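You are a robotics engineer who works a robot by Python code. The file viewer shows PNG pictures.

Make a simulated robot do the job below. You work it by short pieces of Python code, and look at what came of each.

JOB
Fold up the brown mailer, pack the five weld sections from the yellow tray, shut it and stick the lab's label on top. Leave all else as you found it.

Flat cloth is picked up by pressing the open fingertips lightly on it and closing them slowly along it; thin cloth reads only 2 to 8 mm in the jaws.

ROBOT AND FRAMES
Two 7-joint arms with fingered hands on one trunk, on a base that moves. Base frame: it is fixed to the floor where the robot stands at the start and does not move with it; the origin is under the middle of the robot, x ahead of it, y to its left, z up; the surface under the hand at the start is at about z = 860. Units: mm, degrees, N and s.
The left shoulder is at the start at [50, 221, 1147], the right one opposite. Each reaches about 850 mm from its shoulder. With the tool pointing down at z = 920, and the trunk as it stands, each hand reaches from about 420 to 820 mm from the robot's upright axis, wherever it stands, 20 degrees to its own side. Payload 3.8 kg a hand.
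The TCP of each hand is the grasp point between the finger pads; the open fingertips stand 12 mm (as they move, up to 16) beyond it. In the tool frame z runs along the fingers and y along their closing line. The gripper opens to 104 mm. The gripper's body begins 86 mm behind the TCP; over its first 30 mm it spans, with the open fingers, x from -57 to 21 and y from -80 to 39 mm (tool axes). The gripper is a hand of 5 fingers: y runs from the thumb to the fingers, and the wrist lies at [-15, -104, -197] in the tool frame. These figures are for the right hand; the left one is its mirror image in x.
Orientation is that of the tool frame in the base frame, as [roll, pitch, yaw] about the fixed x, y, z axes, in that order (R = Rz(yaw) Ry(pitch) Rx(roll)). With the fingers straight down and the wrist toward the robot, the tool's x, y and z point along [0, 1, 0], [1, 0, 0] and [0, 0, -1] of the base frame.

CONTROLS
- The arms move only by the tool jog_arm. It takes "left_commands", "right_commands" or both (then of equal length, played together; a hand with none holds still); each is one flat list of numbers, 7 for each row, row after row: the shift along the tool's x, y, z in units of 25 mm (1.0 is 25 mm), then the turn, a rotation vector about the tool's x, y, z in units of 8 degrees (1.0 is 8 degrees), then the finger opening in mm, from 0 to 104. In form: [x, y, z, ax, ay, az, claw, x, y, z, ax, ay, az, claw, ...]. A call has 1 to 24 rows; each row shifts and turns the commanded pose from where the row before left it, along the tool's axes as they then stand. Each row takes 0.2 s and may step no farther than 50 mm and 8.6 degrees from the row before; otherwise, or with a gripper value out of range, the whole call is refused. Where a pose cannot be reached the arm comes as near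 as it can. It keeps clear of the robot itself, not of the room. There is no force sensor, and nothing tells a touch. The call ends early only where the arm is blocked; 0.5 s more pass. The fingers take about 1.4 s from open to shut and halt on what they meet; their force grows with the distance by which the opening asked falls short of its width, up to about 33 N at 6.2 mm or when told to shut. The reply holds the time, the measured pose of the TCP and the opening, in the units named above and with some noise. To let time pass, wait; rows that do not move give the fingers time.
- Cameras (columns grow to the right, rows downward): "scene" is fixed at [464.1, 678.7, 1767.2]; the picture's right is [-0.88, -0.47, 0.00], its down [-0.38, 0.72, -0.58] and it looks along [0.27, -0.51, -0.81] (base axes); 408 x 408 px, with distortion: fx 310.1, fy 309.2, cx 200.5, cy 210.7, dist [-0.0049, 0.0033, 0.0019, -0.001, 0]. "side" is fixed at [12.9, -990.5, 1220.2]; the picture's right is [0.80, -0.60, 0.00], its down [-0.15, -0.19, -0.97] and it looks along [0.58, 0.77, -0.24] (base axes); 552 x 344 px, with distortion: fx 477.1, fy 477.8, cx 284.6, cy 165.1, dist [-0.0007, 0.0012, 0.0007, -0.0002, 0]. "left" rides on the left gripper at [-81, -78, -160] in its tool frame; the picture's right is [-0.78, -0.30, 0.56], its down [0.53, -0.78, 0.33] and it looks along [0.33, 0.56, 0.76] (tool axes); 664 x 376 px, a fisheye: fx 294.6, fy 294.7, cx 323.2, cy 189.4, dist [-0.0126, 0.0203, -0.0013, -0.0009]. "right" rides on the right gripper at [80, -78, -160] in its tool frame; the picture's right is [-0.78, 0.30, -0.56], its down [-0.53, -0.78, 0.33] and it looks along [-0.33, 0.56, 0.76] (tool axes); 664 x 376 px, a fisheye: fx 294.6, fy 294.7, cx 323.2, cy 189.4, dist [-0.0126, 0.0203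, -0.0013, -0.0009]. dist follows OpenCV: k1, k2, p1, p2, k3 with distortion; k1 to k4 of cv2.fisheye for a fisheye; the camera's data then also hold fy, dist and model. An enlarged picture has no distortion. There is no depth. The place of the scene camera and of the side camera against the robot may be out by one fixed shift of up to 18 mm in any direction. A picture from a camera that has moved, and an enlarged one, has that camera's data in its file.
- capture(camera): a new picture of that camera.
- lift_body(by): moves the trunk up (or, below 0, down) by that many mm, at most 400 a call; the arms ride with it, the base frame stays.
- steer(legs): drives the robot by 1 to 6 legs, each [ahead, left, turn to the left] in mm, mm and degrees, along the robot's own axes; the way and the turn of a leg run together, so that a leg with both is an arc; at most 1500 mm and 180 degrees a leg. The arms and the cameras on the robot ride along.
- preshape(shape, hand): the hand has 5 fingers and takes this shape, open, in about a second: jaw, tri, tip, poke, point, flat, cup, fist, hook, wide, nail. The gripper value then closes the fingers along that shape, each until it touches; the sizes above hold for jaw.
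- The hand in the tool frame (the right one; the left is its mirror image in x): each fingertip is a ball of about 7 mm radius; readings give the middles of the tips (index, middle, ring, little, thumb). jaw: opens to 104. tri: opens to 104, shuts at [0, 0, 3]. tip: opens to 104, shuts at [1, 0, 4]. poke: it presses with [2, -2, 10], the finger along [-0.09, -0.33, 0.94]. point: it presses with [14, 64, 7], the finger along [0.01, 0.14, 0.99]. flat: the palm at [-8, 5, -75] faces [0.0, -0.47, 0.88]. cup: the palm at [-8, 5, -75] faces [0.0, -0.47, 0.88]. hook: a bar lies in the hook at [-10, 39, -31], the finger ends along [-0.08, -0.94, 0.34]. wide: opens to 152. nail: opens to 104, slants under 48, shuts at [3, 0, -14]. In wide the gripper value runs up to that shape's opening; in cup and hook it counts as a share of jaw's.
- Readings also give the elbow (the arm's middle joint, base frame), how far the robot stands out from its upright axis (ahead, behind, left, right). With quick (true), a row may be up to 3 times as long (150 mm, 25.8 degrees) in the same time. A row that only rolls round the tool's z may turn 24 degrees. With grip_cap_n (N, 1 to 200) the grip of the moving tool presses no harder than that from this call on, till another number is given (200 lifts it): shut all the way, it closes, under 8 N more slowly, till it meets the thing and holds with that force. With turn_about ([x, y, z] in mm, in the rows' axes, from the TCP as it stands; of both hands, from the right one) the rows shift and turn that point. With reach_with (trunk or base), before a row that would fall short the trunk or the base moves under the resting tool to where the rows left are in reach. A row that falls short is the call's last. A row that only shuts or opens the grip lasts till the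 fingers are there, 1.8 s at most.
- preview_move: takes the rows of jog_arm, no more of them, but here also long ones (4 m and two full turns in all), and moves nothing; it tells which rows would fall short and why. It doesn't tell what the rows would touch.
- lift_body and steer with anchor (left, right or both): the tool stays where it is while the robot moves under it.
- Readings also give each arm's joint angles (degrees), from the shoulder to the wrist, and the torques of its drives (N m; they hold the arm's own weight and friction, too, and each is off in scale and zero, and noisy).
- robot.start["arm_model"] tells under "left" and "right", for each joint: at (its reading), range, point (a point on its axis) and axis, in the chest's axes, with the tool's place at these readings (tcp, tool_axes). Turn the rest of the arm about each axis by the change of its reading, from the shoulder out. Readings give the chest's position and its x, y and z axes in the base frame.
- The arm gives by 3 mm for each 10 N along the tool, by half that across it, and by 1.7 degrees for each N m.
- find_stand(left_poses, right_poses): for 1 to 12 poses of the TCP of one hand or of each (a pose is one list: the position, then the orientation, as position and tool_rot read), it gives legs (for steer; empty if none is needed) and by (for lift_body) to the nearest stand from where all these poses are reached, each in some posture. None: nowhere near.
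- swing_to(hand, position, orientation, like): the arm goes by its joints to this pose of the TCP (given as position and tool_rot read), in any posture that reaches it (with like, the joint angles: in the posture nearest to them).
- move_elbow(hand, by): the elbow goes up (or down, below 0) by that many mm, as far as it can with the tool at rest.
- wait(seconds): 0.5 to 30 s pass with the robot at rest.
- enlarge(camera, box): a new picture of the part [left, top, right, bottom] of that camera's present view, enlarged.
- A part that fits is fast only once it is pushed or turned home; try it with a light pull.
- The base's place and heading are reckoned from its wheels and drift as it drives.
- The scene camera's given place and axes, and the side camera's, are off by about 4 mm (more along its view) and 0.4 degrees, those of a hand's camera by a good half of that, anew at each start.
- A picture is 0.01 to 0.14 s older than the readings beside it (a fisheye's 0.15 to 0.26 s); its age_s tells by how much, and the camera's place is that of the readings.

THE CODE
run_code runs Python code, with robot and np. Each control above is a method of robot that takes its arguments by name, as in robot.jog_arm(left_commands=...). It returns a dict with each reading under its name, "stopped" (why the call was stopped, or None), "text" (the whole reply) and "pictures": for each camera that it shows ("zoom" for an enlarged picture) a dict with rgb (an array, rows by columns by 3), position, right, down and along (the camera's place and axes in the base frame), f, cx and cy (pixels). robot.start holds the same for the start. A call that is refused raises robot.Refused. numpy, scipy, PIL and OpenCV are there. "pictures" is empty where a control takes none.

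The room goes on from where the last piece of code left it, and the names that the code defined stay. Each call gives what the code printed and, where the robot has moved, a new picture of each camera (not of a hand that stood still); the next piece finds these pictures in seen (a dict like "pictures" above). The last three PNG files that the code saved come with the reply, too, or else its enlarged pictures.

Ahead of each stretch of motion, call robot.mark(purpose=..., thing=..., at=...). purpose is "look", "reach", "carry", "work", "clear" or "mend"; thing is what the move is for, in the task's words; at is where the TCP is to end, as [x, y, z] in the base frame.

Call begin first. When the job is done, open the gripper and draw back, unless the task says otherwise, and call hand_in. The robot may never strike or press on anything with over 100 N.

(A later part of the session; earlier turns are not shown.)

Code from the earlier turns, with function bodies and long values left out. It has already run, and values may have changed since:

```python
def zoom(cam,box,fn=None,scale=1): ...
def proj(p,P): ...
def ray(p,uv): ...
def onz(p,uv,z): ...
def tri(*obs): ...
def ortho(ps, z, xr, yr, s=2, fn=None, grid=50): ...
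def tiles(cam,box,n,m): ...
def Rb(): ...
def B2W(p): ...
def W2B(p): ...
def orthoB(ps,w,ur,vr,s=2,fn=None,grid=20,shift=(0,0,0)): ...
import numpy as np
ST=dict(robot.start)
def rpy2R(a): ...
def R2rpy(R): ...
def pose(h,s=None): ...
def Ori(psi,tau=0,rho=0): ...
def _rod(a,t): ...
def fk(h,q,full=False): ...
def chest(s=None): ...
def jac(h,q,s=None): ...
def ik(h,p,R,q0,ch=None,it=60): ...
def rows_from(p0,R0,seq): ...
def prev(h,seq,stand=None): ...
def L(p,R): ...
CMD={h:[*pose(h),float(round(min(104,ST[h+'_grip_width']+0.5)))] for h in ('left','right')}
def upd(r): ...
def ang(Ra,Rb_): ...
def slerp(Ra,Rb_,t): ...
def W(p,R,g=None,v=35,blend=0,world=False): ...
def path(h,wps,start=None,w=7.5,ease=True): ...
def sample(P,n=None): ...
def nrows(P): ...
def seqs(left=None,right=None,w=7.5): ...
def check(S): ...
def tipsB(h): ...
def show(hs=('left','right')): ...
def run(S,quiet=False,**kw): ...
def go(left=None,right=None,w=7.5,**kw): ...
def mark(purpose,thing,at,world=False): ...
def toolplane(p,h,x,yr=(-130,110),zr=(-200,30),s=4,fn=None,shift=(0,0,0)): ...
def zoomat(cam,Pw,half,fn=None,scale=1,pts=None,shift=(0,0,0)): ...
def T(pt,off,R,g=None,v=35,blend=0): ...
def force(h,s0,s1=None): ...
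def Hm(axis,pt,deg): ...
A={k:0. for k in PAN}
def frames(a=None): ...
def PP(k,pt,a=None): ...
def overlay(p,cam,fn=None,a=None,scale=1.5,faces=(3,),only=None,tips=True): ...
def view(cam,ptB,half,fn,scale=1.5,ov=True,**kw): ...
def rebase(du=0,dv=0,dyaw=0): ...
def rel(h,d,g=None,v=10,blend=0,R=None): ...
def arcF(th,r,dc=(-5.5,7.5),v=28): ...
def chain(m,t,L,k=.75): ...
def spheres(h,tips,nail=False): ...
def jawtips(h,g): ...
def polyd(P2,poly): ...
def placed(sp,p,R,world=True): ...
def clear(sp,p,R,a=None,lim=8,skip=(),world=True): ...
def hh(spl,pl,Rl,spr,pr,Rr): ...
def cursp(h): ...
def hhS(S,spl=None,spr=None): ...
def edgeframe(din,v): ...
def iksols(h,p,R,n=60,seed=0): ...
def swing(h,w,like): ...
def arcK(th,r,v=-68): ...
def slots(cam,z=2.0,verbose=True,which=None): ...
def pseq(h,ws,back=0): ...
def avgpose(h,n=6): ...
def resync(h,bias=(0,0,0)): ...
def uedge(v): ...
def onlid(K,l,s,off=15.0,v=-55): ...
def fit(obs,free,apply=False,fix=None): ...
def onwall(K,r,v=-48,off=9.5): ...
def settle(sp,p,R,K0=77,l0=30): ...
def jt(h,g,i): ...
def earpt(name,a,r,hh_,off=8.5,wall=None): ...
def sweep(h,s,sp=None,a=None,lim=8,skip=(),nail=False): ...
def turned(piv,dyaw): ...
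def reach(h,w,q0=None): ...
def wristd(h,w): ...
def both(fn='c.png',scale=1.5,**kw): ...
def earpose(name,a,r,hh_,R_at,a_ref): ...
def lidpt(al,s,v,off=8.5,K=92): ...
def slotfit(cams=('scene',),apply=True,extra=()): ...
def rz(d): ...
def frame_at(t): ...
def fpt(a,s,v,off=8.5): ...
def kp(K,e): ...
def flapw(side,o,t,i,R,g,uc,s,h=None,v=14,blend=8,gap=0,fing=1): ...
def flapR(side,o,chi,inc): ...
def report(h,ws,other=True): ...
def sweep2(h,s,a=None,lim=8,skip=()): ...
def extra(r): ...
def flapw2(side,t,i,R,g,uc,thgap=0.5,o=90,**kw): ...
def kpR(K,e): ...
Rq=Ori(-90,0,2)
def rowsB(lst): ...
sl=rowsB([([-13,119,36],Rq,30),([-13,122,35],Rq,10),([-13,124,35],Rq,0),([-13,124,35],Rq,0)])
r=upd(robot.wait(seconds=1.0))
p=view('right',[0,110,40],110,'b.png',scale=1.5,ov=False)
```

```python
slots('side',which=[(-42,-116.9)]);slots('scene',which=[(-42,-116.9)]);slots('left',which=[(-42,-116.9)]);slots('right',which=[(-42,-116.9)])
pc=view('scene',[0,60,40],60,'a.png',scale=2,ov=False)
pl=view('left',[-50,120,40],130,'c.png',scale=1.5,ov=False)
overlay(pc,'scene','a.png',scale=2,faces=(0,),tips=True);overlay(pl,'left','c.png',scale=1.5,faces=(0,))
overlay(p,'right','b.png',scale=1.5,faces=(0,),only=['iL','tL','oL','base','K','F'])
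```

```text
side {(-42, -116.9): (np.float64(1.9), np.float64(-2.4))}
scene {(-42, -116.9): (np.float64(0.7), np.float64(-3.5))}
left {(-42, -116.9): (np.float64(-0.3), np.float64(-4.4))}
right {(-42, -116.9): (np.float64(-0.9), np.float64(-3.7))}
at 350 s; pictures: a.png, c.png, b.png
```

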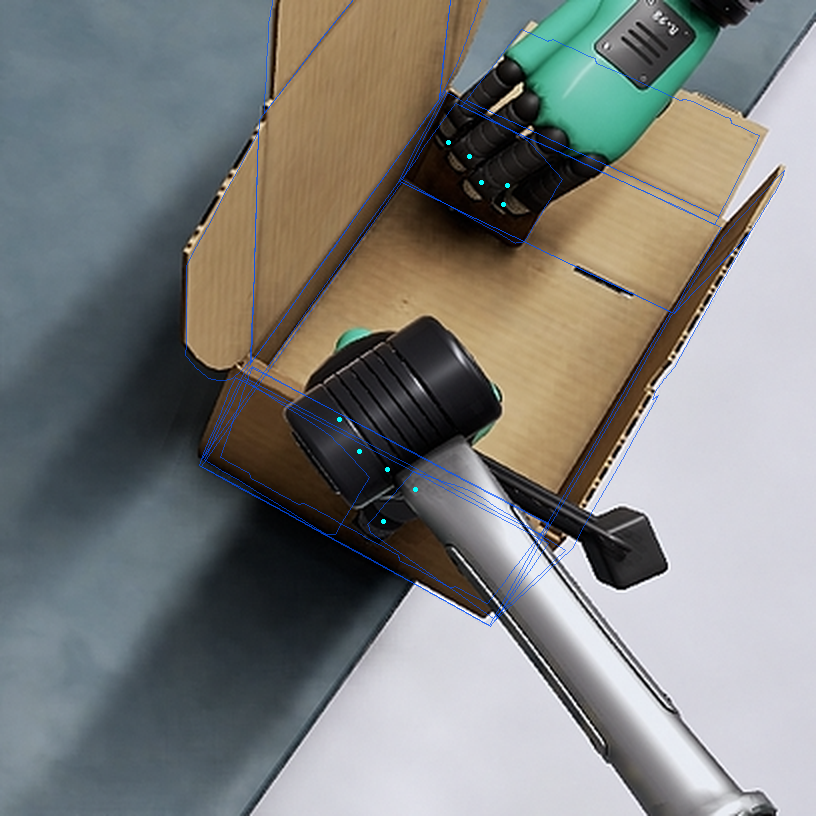

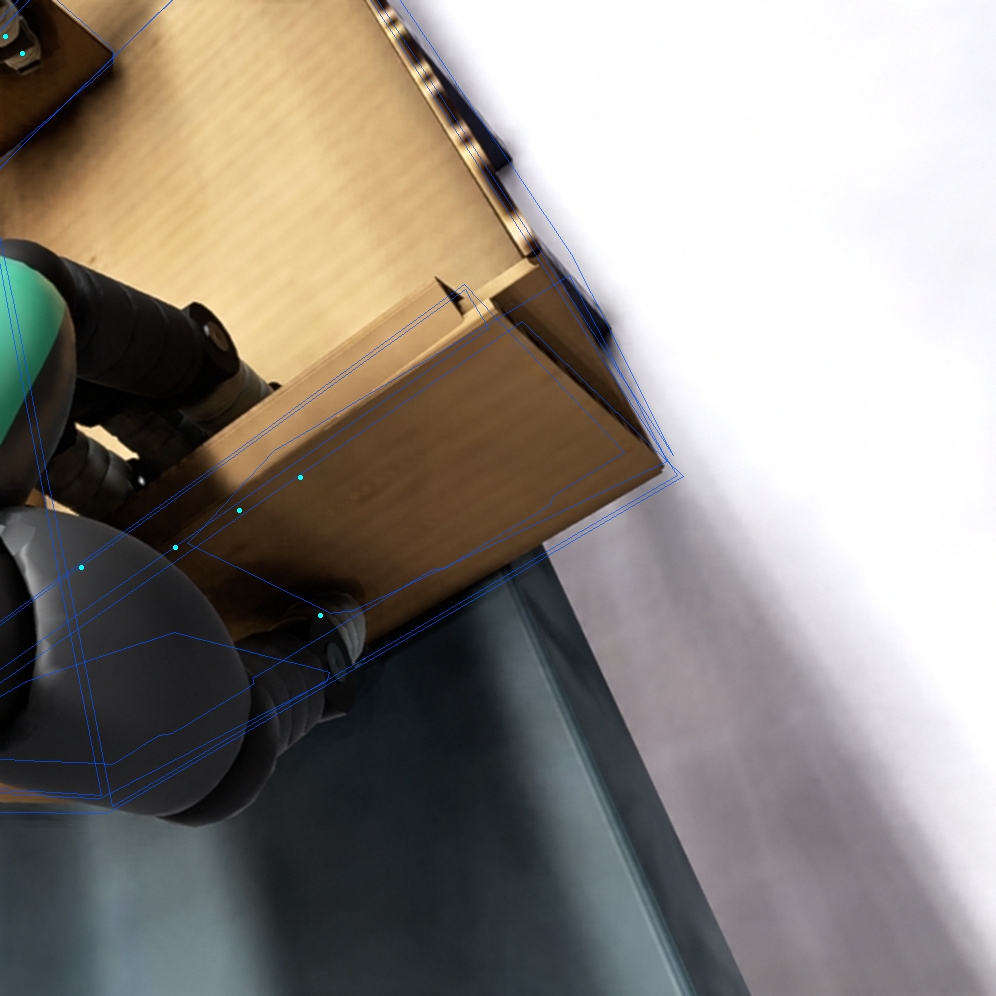

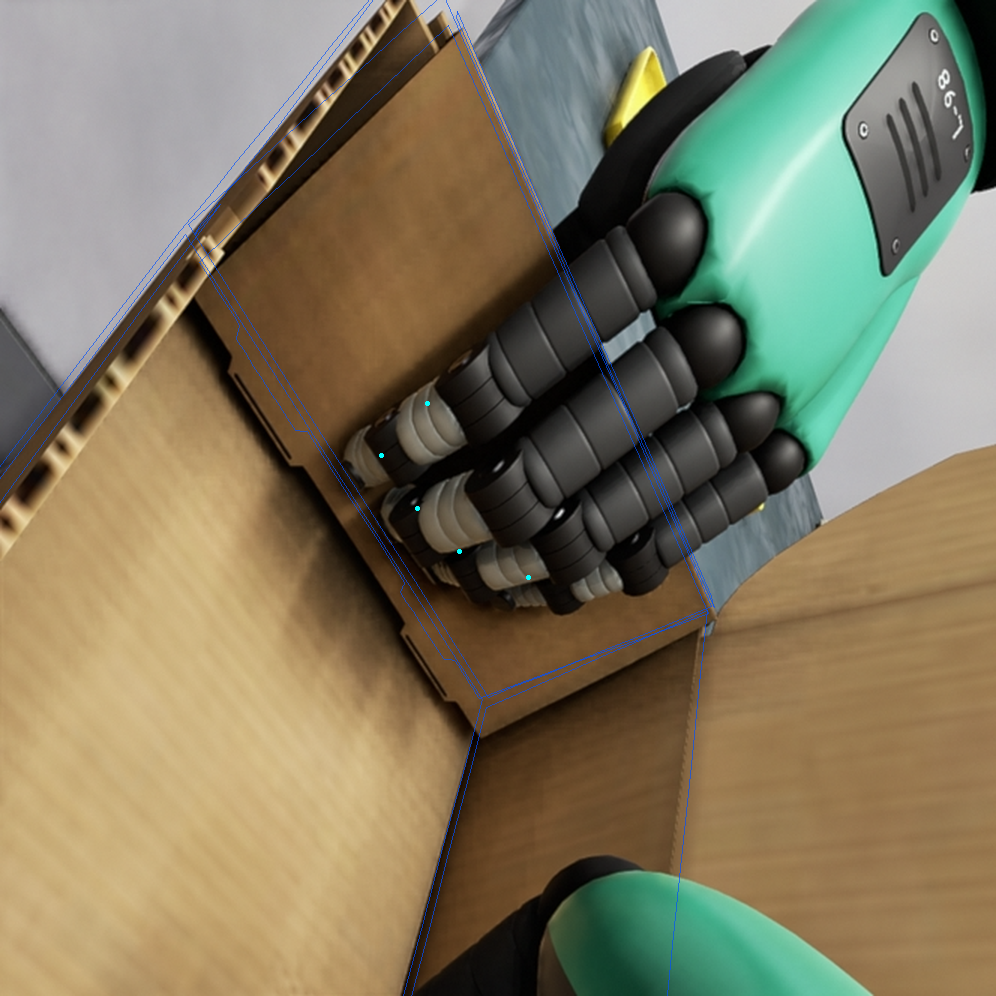

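```python
obs=[(p,'right',(481,737),1.5,'iL',[73.7,284.6,0]),(p,'right',(464,29),1.5,'iL',[-76.5,208,0]),(p,'right',(717,620),1.5,'iL',[76.5,208,0]),(p,'right',(304,466),1.5,'iL',[-26,284.6,0]),(p,'right',(405,625),1.5,'iL',[26,284.6,0]),(p,'right',(442,13),1.5,'oL',[-80.5,201.2,1.5]),
(pl,'left',(436,277),1.5,'tL',[-76.5,208,0]),(pl,'left',(498,305),1.5,'oL',[-80.5,201.2,0]),(pl,'left',(664,468),1.5,'oL',[-80.5,123.8,0]),(pl,'left',(531,252),1.5,'F',[-157,120.5,1.5]),
(pc,'scene',(603,281),2,'base',[-42,-116.9,2]),(pc,'scene',(767,130),2,'iR',[-73.7,-284.6,3]),(pc,'scene',(198,457),2,'oL',[80.5,123.8,0]),(pc,'scene',(486,615),2,'oL',[-80.5,123.8,0])]
o=fit(obs,['du','dv','dyaw','oL','tL','iL','F'],apply=True)
print(PP('iL',[0,287.6,1.5]),PP('iL',[0,208,1.5]));show()
overlay(p,'right','b.png',scale=1.5,faces=(0,),only=['iL','tL','oL','base','K','F'])
```

```text
{'du': 1.1, 'dv': -4.4, 'dyaw': -0.4, 'oL': 90.4, 'tL': 56.2, 'iL': 110.7, 'F': 83.6} res px [2, 2, -2, 1, 3, 4, 2, 1, 2, -3, 0, 0, 2, -1, -1, 2, 1, -2, 1, 1, 1, 0, -1, -1, 2, 0, 4, 4]
{'o': array([ 382.26277613, -124.51795189,  860.        ]), 'yaw': np.float64(-9.424229142911777)}
[  0.         100.08292712   4.98883315] [  0.         117.58268498  82.64138285]
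left tcpB [-13.7 122.7  33.7] err [ 1.2 -0.1 -1.3] rot 0.4 g 27.7 q [86, 31, -78, 61, -70, 71, 114]
   tips [[-18.8, 97.9, 29.3], [-2.8, 96.8, 30.6], [13.5, 97.8, 34.3], [29.0, 97.3, 47.9], [-14.6, 129.2, 33.5]]
right tcpB [  26.2 -107.8   37.2] err [0.2 3.  3.5] rot 0.4 g 0.5 q [76, 34, -62, 69, 92, -64, -68]
   tips [[22.6, -103.7, 33.5], [38.7, -106.8, 38.3], [50.6, -108.8, 49.3], [62.7, -98.0, 62.2], [26.6, -116.7, 35.4]]
at 350 s; pictures: b.png
```

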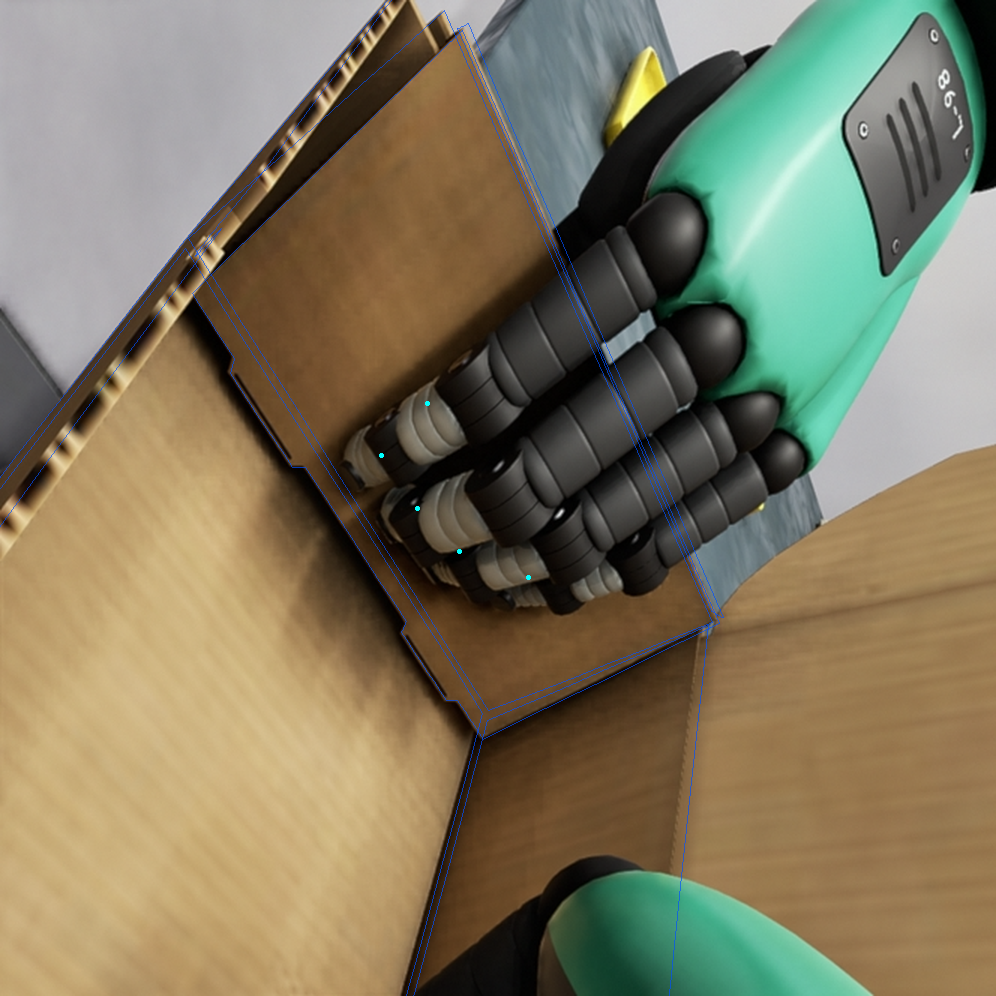

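```python
def cycle(h,dv,g,wait=0.6):
    p=W2B(CMD[h][0])+[0,dv,0];R=Rb().T@CMD[h][1]
    r=run({h:rowsB([(p,R,g)])},quiet=True);extra(r);print('open',ST[h+'_grip_width'],np.array(ST[h+'_fingertips'])[[0,1,4],1])
    r=run({h:rowsB([(p,R,0)])},quiet=True);extra(r)
    r=upd(robot.wait(seconds=wait));extra(r);show([h]);print(np.array(ST[h+'_fingertips'])[[0,1,4],1])
cycle('left',-1,31.5)
p=view('right',[0,110,40],110,'b.png',scale=1.5,ov=False)
```

```text
open 32.5 [ 28.4  27.9 -11.7]
left tcpB [-13.6 123.6  32.6] err [ 1.4  1.8 -2.4] rot 0.3 g 18.5 q [86, 31, -78, 62, -70, 71, 114]
   tips [[-20.8, 105.4, 28.6], [-3.6, 105.5, 31.2], [14.2, 104.9, 33.1], [27.9, 104.2, 47.1], [-15.6, 124.0, 33.6]]
[18.1 18.1 -0.5]
at 352 s; pictures: scene, left, side, b.png
```

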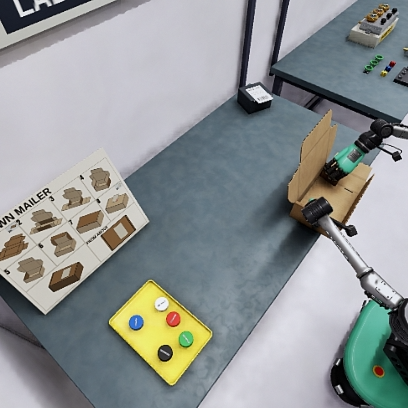

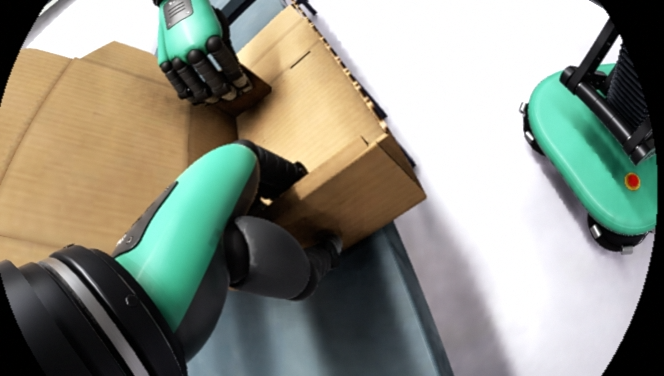

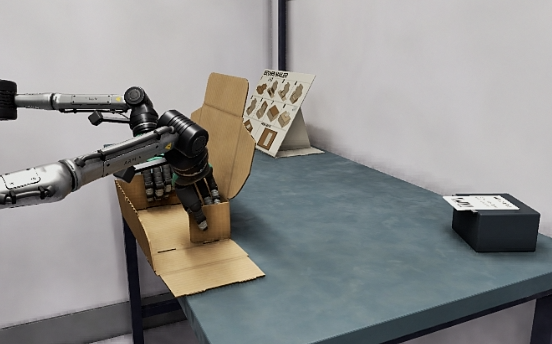

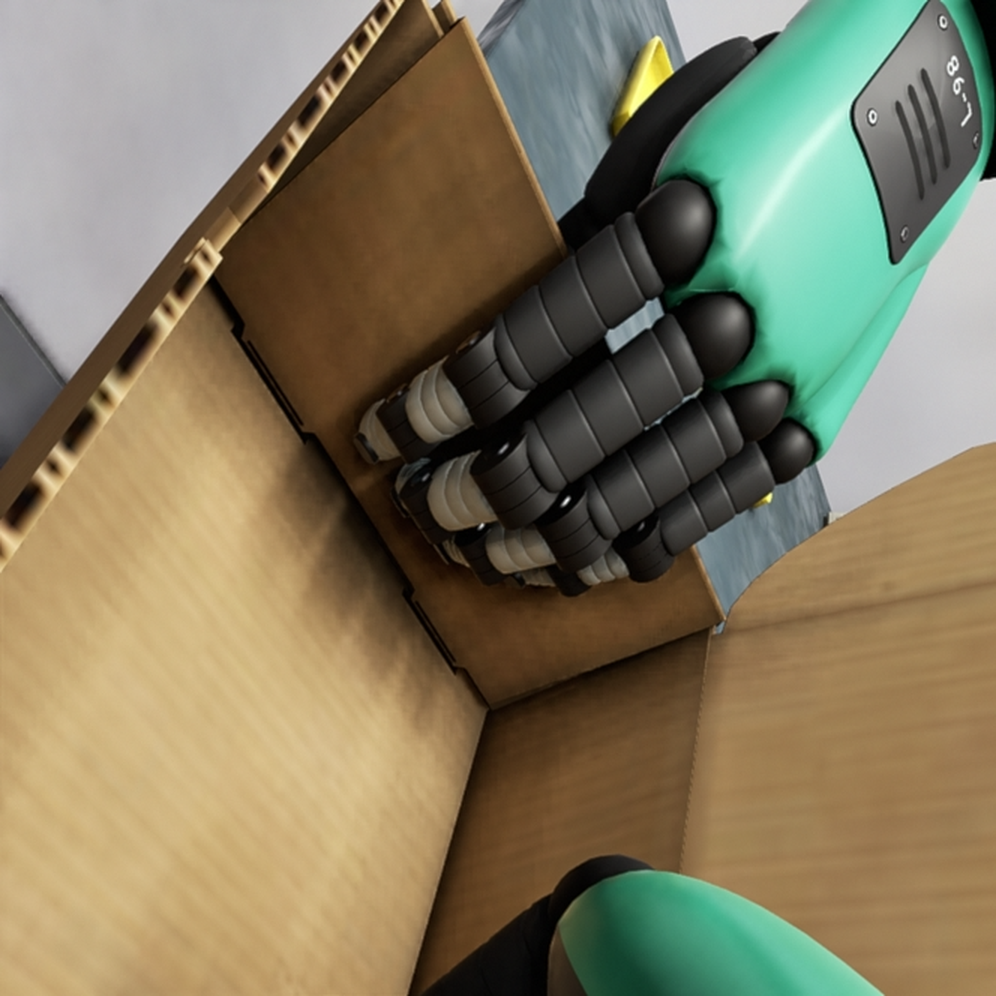

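```python
p=view('right',[0,115,5],55,'b.png',scale=1.5,ov=False)
pl=view('left',[-70,120,70],70,'a.png',scale=1.5,ov=False)
slots('side',which=[(-42,-116.9)]);slots('scene',which=[(-42,-116.9)]);slots('left',which=[(-42,-116.9)]);slots('right',which=[(-42,-116.9)])
A.update(tL=56,iL=124)
sp=cursp('left');p0,R0=pose('left');p0=W2B(p0);print(p0)
for rho in(2,12,22,32):
    for tau in(0,8):
        for hh_ in(14,20,26):
            R=Ori(-90,tau,rho);pp=p0.copy();pp[2]=hh_;pp[1]+=4
            c=clear(sp,pp,R,world=False,lim=9,skip=('oL','iL','eFL','eKL'))
            print(rho,tau,hh_,c)
```

```text
side {(-42, -116.9): (np.float64(1.5), np.float64(-3.5))}
scene {(-42, -116.9): (np.float64(0.3), np.float64(-4.8))}
left {(-42, -116.9): (np.float64(-1.1), np.float64(-5.5))}
right {(-42, -116.9): (np.float64(0.4), np.float64(-5.5))}
[-13.57852221 123.56228124  32.6       ]
2 0 14 {'base:idx3': -0.1, 'base:mid3': 2.6, 'base:ring3': 4.7, 'base:th3': 5.3, 'tL:idx1': 4.1, 'tL:palm': 0.3, 'tL:mid1': 8.3, 'tL:ring1': 6.7, 'tL:lit1': 3.9, 'z0:idx3': 2.9}
2 0 20 {'base:idx3': 5.9, 'base:mid3': 8.6, 'tL:idx1': 6.4, 'tL:palm': 5.8, 'tL:ring1': 8.6, 'tL:lit1': 6.4, 'z0:idx3': 8.9}
2 0 26 {'tL:idx1': 8.3, 'tL:lit1': 8.6}
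2 8 14 {'base:idx3': 2.5, 'base:mid3': 5.2, 'base:ring3': 7.3, 'base:th3': 5.2, 'tL:idx1': -3.7, 'tL:palm': -2.8, 'tL:mid1': 0.2, 'tL:ring1': -1.3, 'tL:lit1': -3.3, 'z0:idx3': 5.5}
2 8 20 {'base:idx3': 8.5, 'tL:idx1': -1.1, 'tL:palm': 3.1, 'tL:mid1': 3.3, 'tL:ring1': 1.0, 'tL:lit1': -0.6, 'tL:lit2': 6.9}
2 8 26 {'tL:idx1': 1.6, 'tL:mid1': 5.7, 'tL:ring1': 3.6, 'tL:lit1': 2.4, 'tL:lit2': 5.1}
12 0 14 {'base:idx3': -1.3, 'base:mid3': 4.4, 'base:th3': 4.9, 'tL:idx1': 3.2, 'tL:palm': -2.6, 'tL:mid1': 8.3, 'tL:ring1': 7.5, 'tL:lit1': 6.4, 'z0:idx3': 1.7}
12 0 20 {'base:idx3': 4.7, 'tL:idx1': 5.1, 'tL:palm': 3.1, 'tL:lit1': 8.6, 'z0:idx3': 7.7}
12 0 26 {'tL:idx1': 7.1, 'tL:palm': 7.9}
12 8 14 {'base:idx3': 1.2, 'base:mid3': 6.9, 'base:th3': 4.9, 'tL:idx1': -5.4, 'tL:palm': -6.0, 'tL:mid1': 0.2, 'tL:ring1': 0.0, 'tL:lit1': -0.7, 'tL:lit2': 6.8, 'z0:idx3': 4.2}
12 8 20 {'base:idx3': 7.2, 'tL:idx1': -2.5, 'tL:palm': -0.1, 'tL:mid1': 3.3, 'tL:ring1': 2.7, 'tL:lit1': 2.4, 'tL:lit2': 5.1}
12 8 26 {'tL:idx1': 0.6, 'tL:palm': 5.9, 'tL:mid1': 5.9, 'tL:ring1': 5.1, 'tL:lit1': 5.6, 'tL:lit2': 5.4}
22 0 14 {'base:idx3': -2.3, 'base:mid3': 6.1, 'base:th3': 4.5, 'tL:idx1': 1.3, 'tL:palm': -7.5, 'tL:mid1': 7.5, 'tL:ring1': 7.8, 'tL:lit1': 7.6, 'z0:idx3': 0.7}
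22 0 20 {'base:idx3': 3.7, 'tL:idx1': 3.5, 'tL:palm': -2.3, 'z0:idx3': 6.7}
22 0 26 {'tL:idx1': 5.5, 'tL:palm': 3.5}
22 8 14 {'base:idx3': 0.1, 'base:mid3': 8.4, 'base:th3': 4.5, 'tL:idx1': -7.9, 'tL:palm': -10.9, 'tL:mid1': -0.5, 'tL:ring1': 0.4, 'tL:lit1': 1.4, 'tL:lit2': 5.3, 'z0:idx3': 3.1}
22 8 20 {'base:idx3': 6.1, 'tL:idx1': -5.0, 'tL:palm': -5.6, 'tL:mid1': 2.2, 'tL:ring1': 3.3, 'tL:lit1': 4.5, 'tL:lit2': 5.3}
22 8 26 {'tL:idx1': -2.1, 'tL:palm': 0.3, 'tL:mid1': 4.9, 'tL:ring1': 5.9, 'tL:lit1': 7.6, 'tL:lit2': 5.4}
32 0 14 {'base:idx3': -3.1, 'base:mid3': 7.8, 'base:th3': 4.2, 'F:palm': 7.1, 'tL:idx1': 2.7, 'tL:palm': -11.1, 'tL:mid1': 5.8, 'tL:ring1': 7.4, 'tL:lit1': 8.2, 'z0:idx3': -0.1}
32 0 20 {'base:idx3': 2.9, 'tL:idx1': 1.2, 'tL:palm': -8.7, 'tL:mid1': 8.0, 'z0:idx3': 5.9}
32 0 26 {'base:idx3': 8.9, 'tL:idx1': 2.7, 'tL:palm': -4.0}
32 8 14 {'base:idx3': -1.0, 'base:th3': 4.2, 'F:palm': 8.8, 'tL:idx1': -6.5, 'tL:palm': -11.1, 'tL:mid1': -3.1, 'tL:ring1': 0.1, 'tL:lit1': 2.3, 'tL:lit2': 5.0, 'z0:idx3': 2.0}
32 8 20 {'base:idx3': 5.0, 'tL:idx1': -8.8, 'tL:palm': -11.8, 'tL:mid1': 0.1, 'tL:ring1': 2.9, 'tL:lit1': 5.5, 'tL:lit2': 5.2, 'z0:idx3': 8.0}
32 8 26 {'tL:idx1': -5.6, 'tL:palm': -7.3, 'tL:mid1': 3.2, 'tL:ring1': 5.7, 'tL:lit1': 8.9, 'tL:lit2': 5.4, 'tL:lit3': 7.1}
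at 352 s; pictures: b.png, a.png
```

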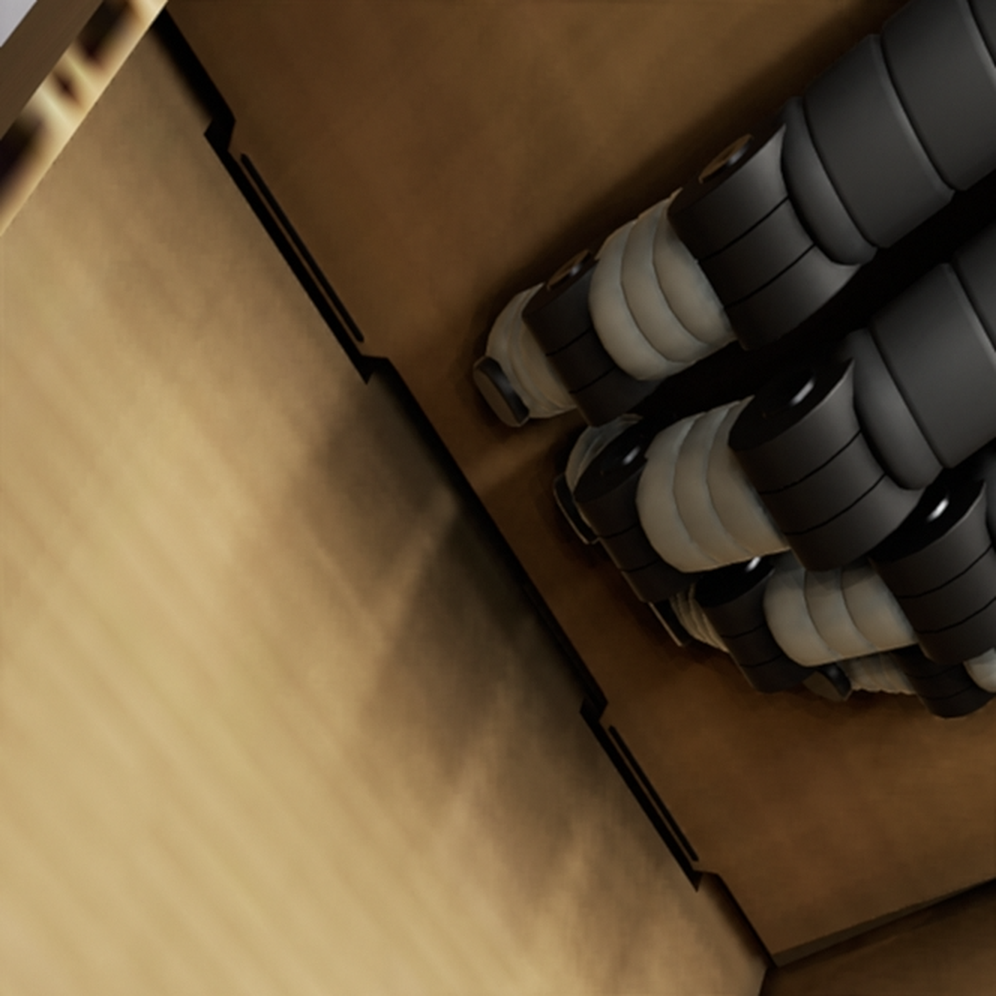

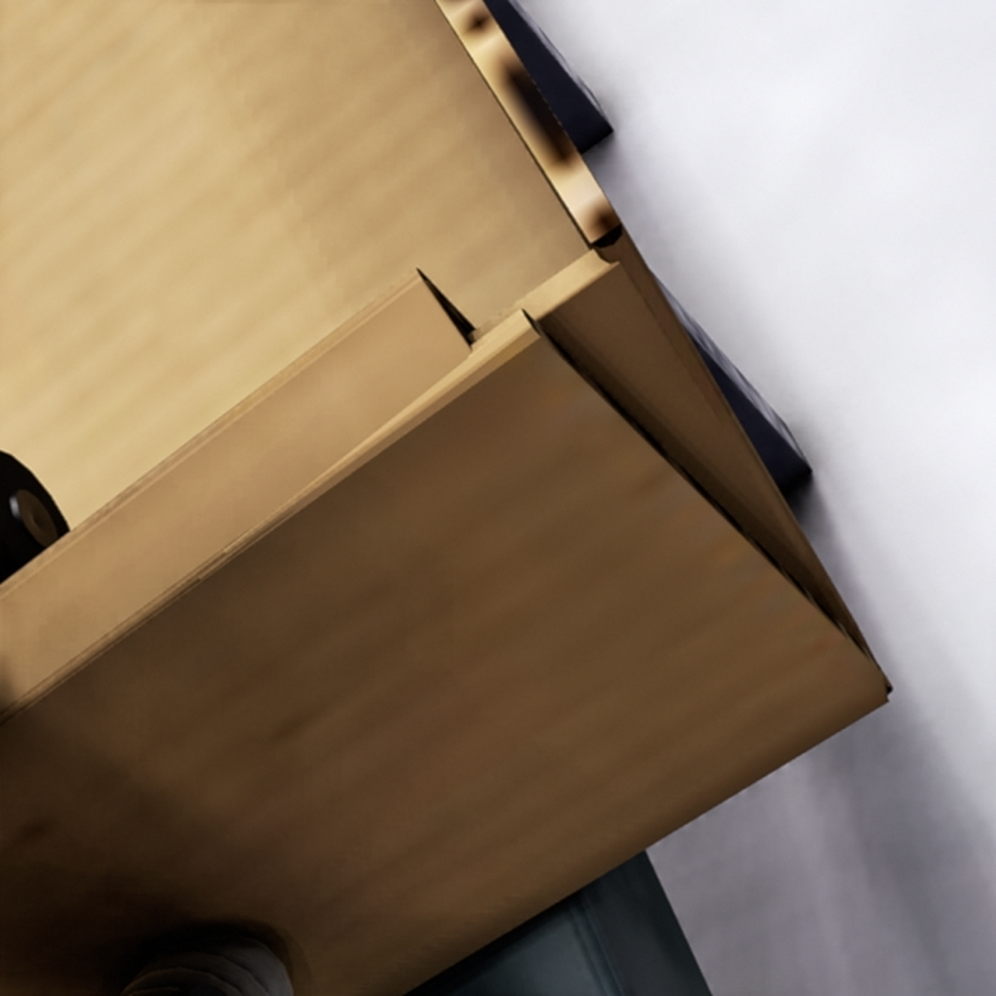

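```python
rebase(0.3,-5,0)
p0=W2B(CMD['left'][0]);print(p0)
mark('work','mailer: press the left wall top down till the tabs click',[-8,p0[1],22])
r=go(left=[W([-8,p0[1],31],Ori(-90,1,27),0,v=6)],w=5);extra(r)
r=go(left=[W([-8,p0[1],23],Ori(-90,1,27),0,v=3)],w=5);extra(r);show(['right'])
p=view('right',[0,115,30],100,'b.png',scale=1.5,ov=False)
pl=view('left',[-50,120,70],90,'a.png',scale=1.5,ov=False)
```

```text
{'o': array([ 381.7400113 , -129.49958987,  860.        ]), 'yaw': np.float64(-9.424229142911777)}
[-15.25765328 126.79856924  35.        ]
t 354.2
left tcpB [ -7.7 127.4  30.4] err [ 0.3  0.6 -0.6] rot 0.7 g 17.6 q [81, 45, -78, 87, -84, 47, 114]
   tips [[-13.2, 111.1, 25.2], [1.6, 109.2, 33.5], [16.4, 109.1, 42.8], [23.6, 107.8, 61.2], [-9.1, 128.6, 30.8]]
t 355.0
left tcpB [ -6.7 127.6  28.3] err [1.3 0.8 5.3] rot 0.6 g 17.6 q [80, 45, -78, 86, -83, 46, 114]
   tips [[-11.0, 111.7, 24.5], [2.9, 110.7, 31.7], [17.0, 109.7, 41.0], [24.3, 108.2, 59.4], [-7.4, 129.5, 29.1]]
right tcpB [  27.7 -106.4   38.8] err [ 1.9 -0.6  5.1] rot 0.8 g 0.4 q [76, 34, -62, 69, 92, -63, -68]
   tips [[24.0, -103.0, 34.7], [37.7, -104.8, 38.9], [51.4, -107.9, 50.2], [64.1, -96.9, 63.9], [27.9, -115.2, 37.0]]
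at 355 s; pictures: scene, left, side, b.png, a.png
```

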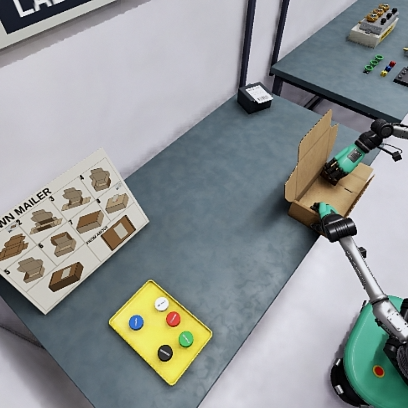

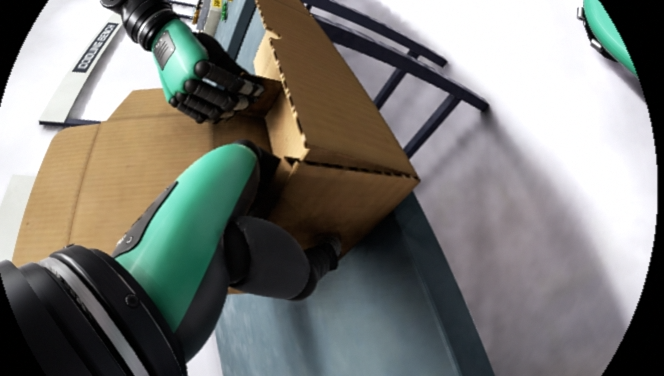

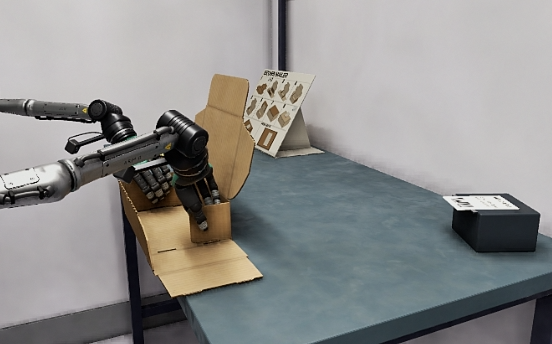

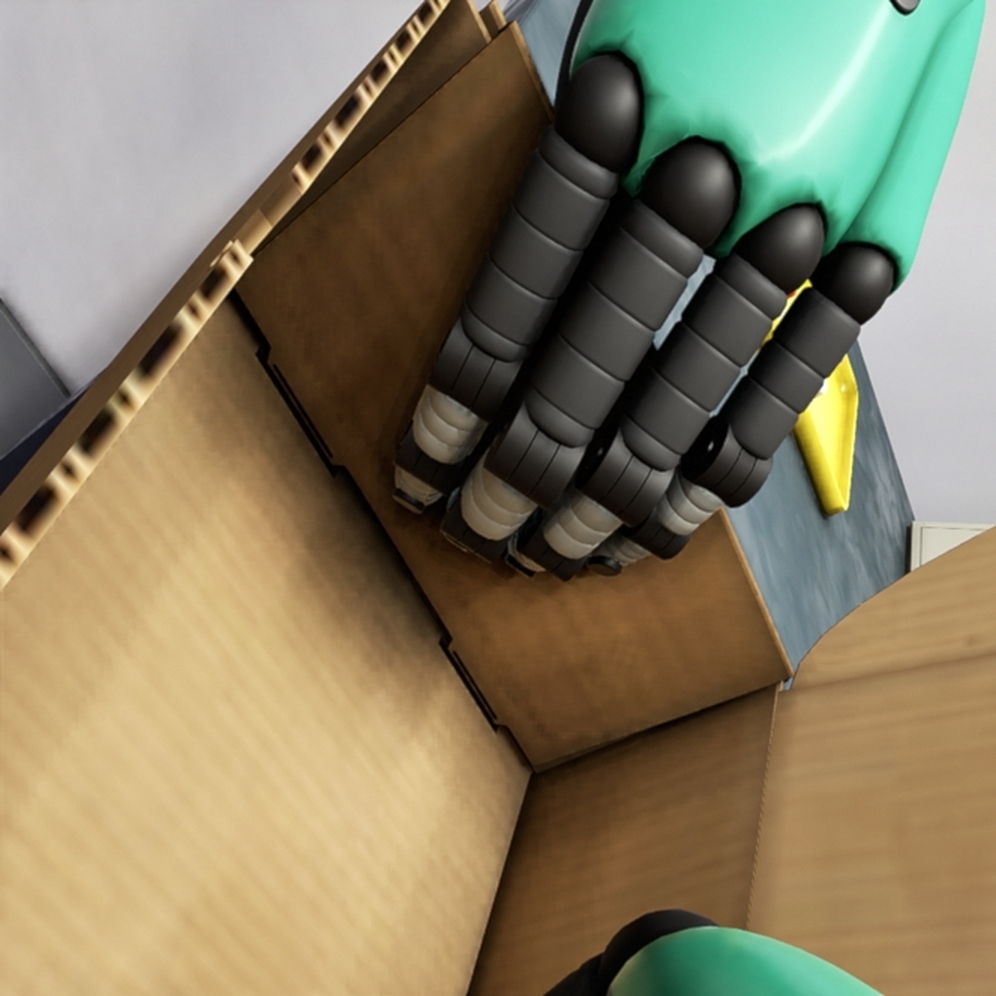

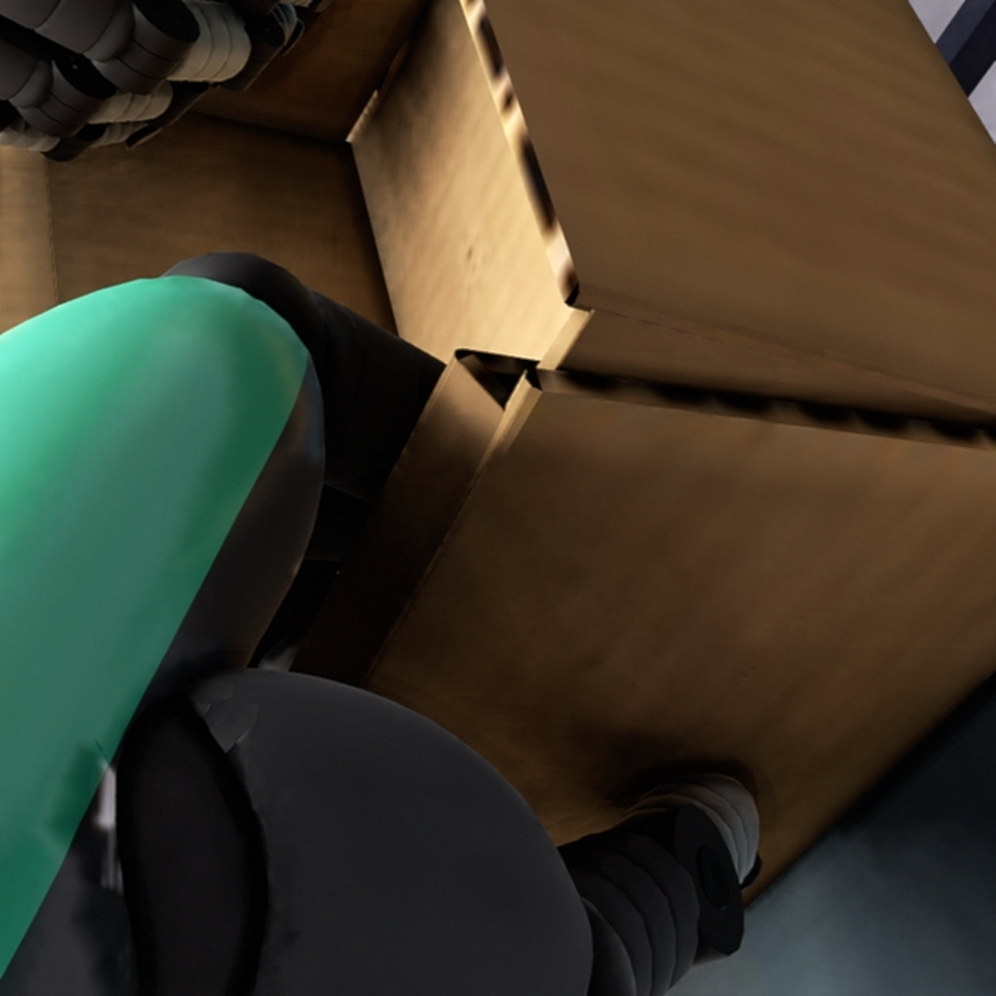

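```python
r=go(left=[W([-8,p0[1],17],Ori(-90,1,27),0,v=2.5)],w=5);extra(r);show(['right'])
p=view('right',[0,115,30],100,'b.png',scale=1.5,ov=False)
pl=view('left',[-50,120,70],90,'a.png',scale=1.5,ov=False)
```

```text
t 356.1
left tcpB [ -6.4 128.   29.6] err [ 1.6  1.2 12.6] rot 0.8 g 17.5 q [80, 45, -78, 87, -84, 46, 114]
   tips [[-10.6, 112.0, 25.8], [4.5, 110.8, 33.8], [17.5, 110.2, 42.2], [24.4, 108.7, 61.1], [-7.0, 129.9, 30.4]]
right tcpB [  26.9 -106.5   38.1] err [ 1.1 -0.7  4.4] rot 1.0 g 0.4 q [76, 34, -62, 69, 92, -63, -68]
   tips [[23.2, -103.2, 33.9], [36.9, -105.0, 38.2], [50.6, -108.1, 49.6], [63.2, -97.0, 63.3], [27.1, -115.4, 36.3]]
at 356 s; pictures: scene, side, b.png, a.png
```

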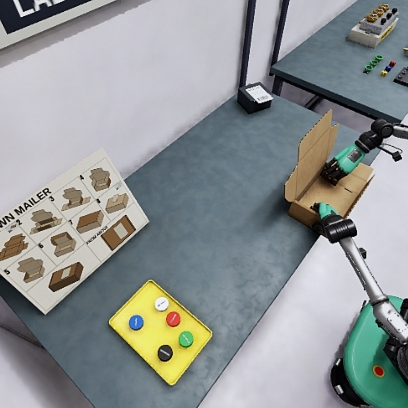

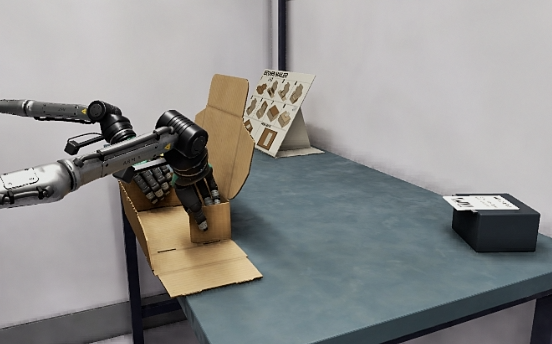

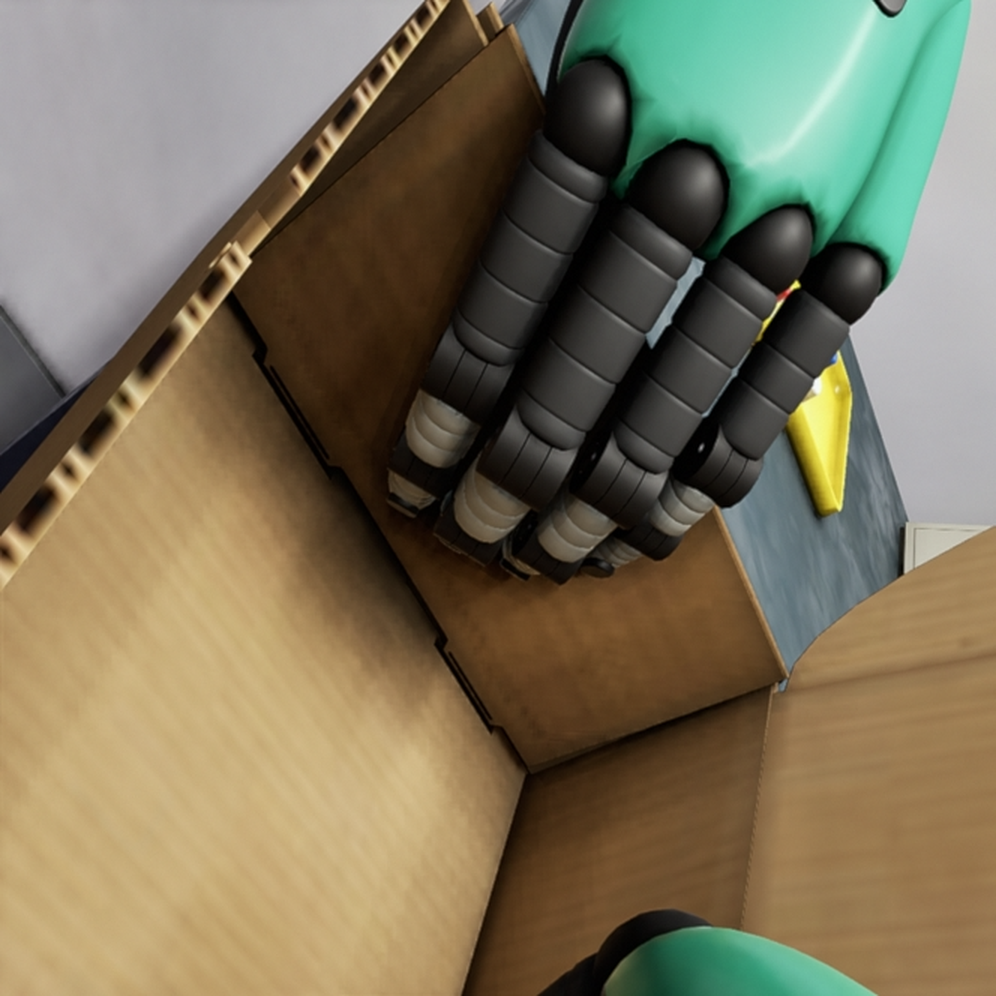

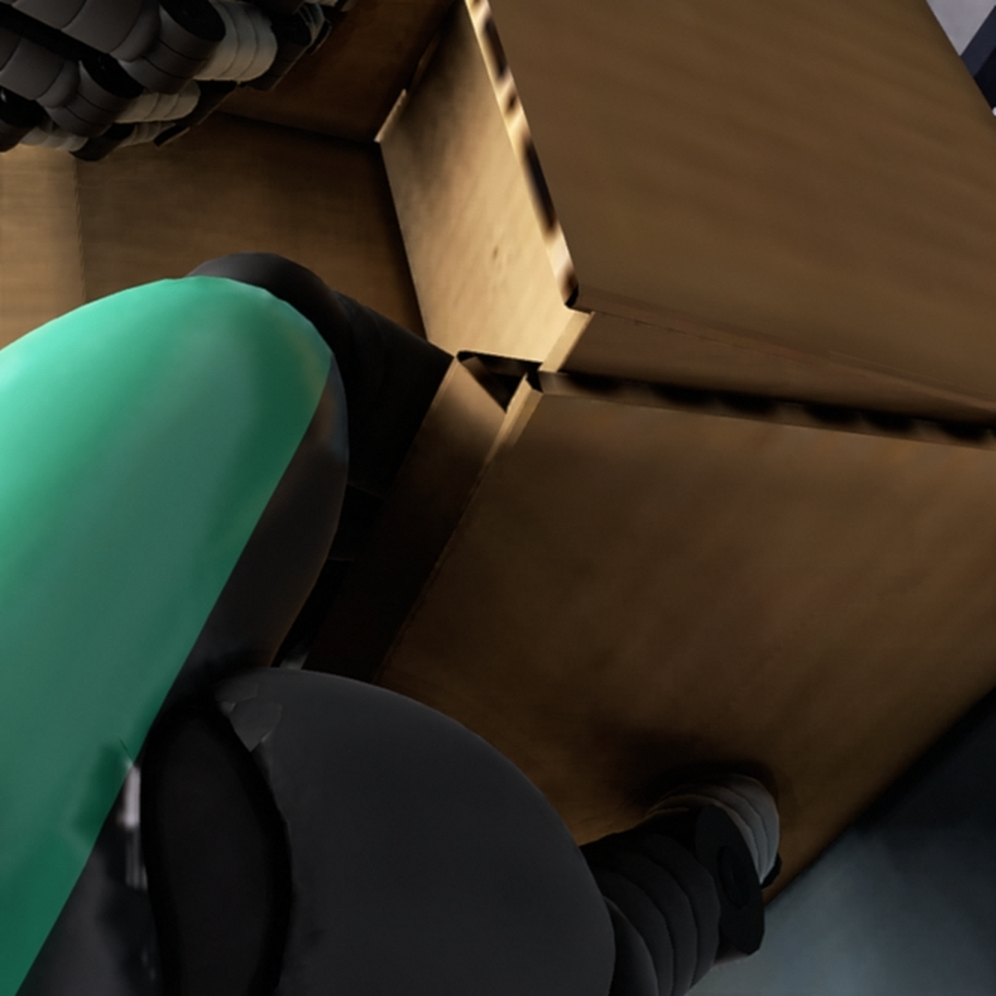

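```python
r=run({'left':[tuple(CMD['left'])]*3},grip_cap_n=15);extra(r)
p=view('right',[0,115,30],100,'b.png',scale=1.5,ov=False)
pl=view('left',[-50,120,70],90,'a.png',scale=1.5,ov=False)
```

```text
t 357.2
left tcpB [ -7.  125.7  24.1] err [ 1.  -1.1  7.1] rot 0.5 g 18.5 q [80, 45, -78, 87, -84, 45, 114]
   tips [[-11.2, 109.8, 20.3], [3.6, 108.2, 27.8], [16.9, 108.1, 36.6], [23.8, 106.6, 55.5], [-5.7, 128.9, 24.1]]
at 357 s; pictures: scene, left, side, b.png, a.png
```

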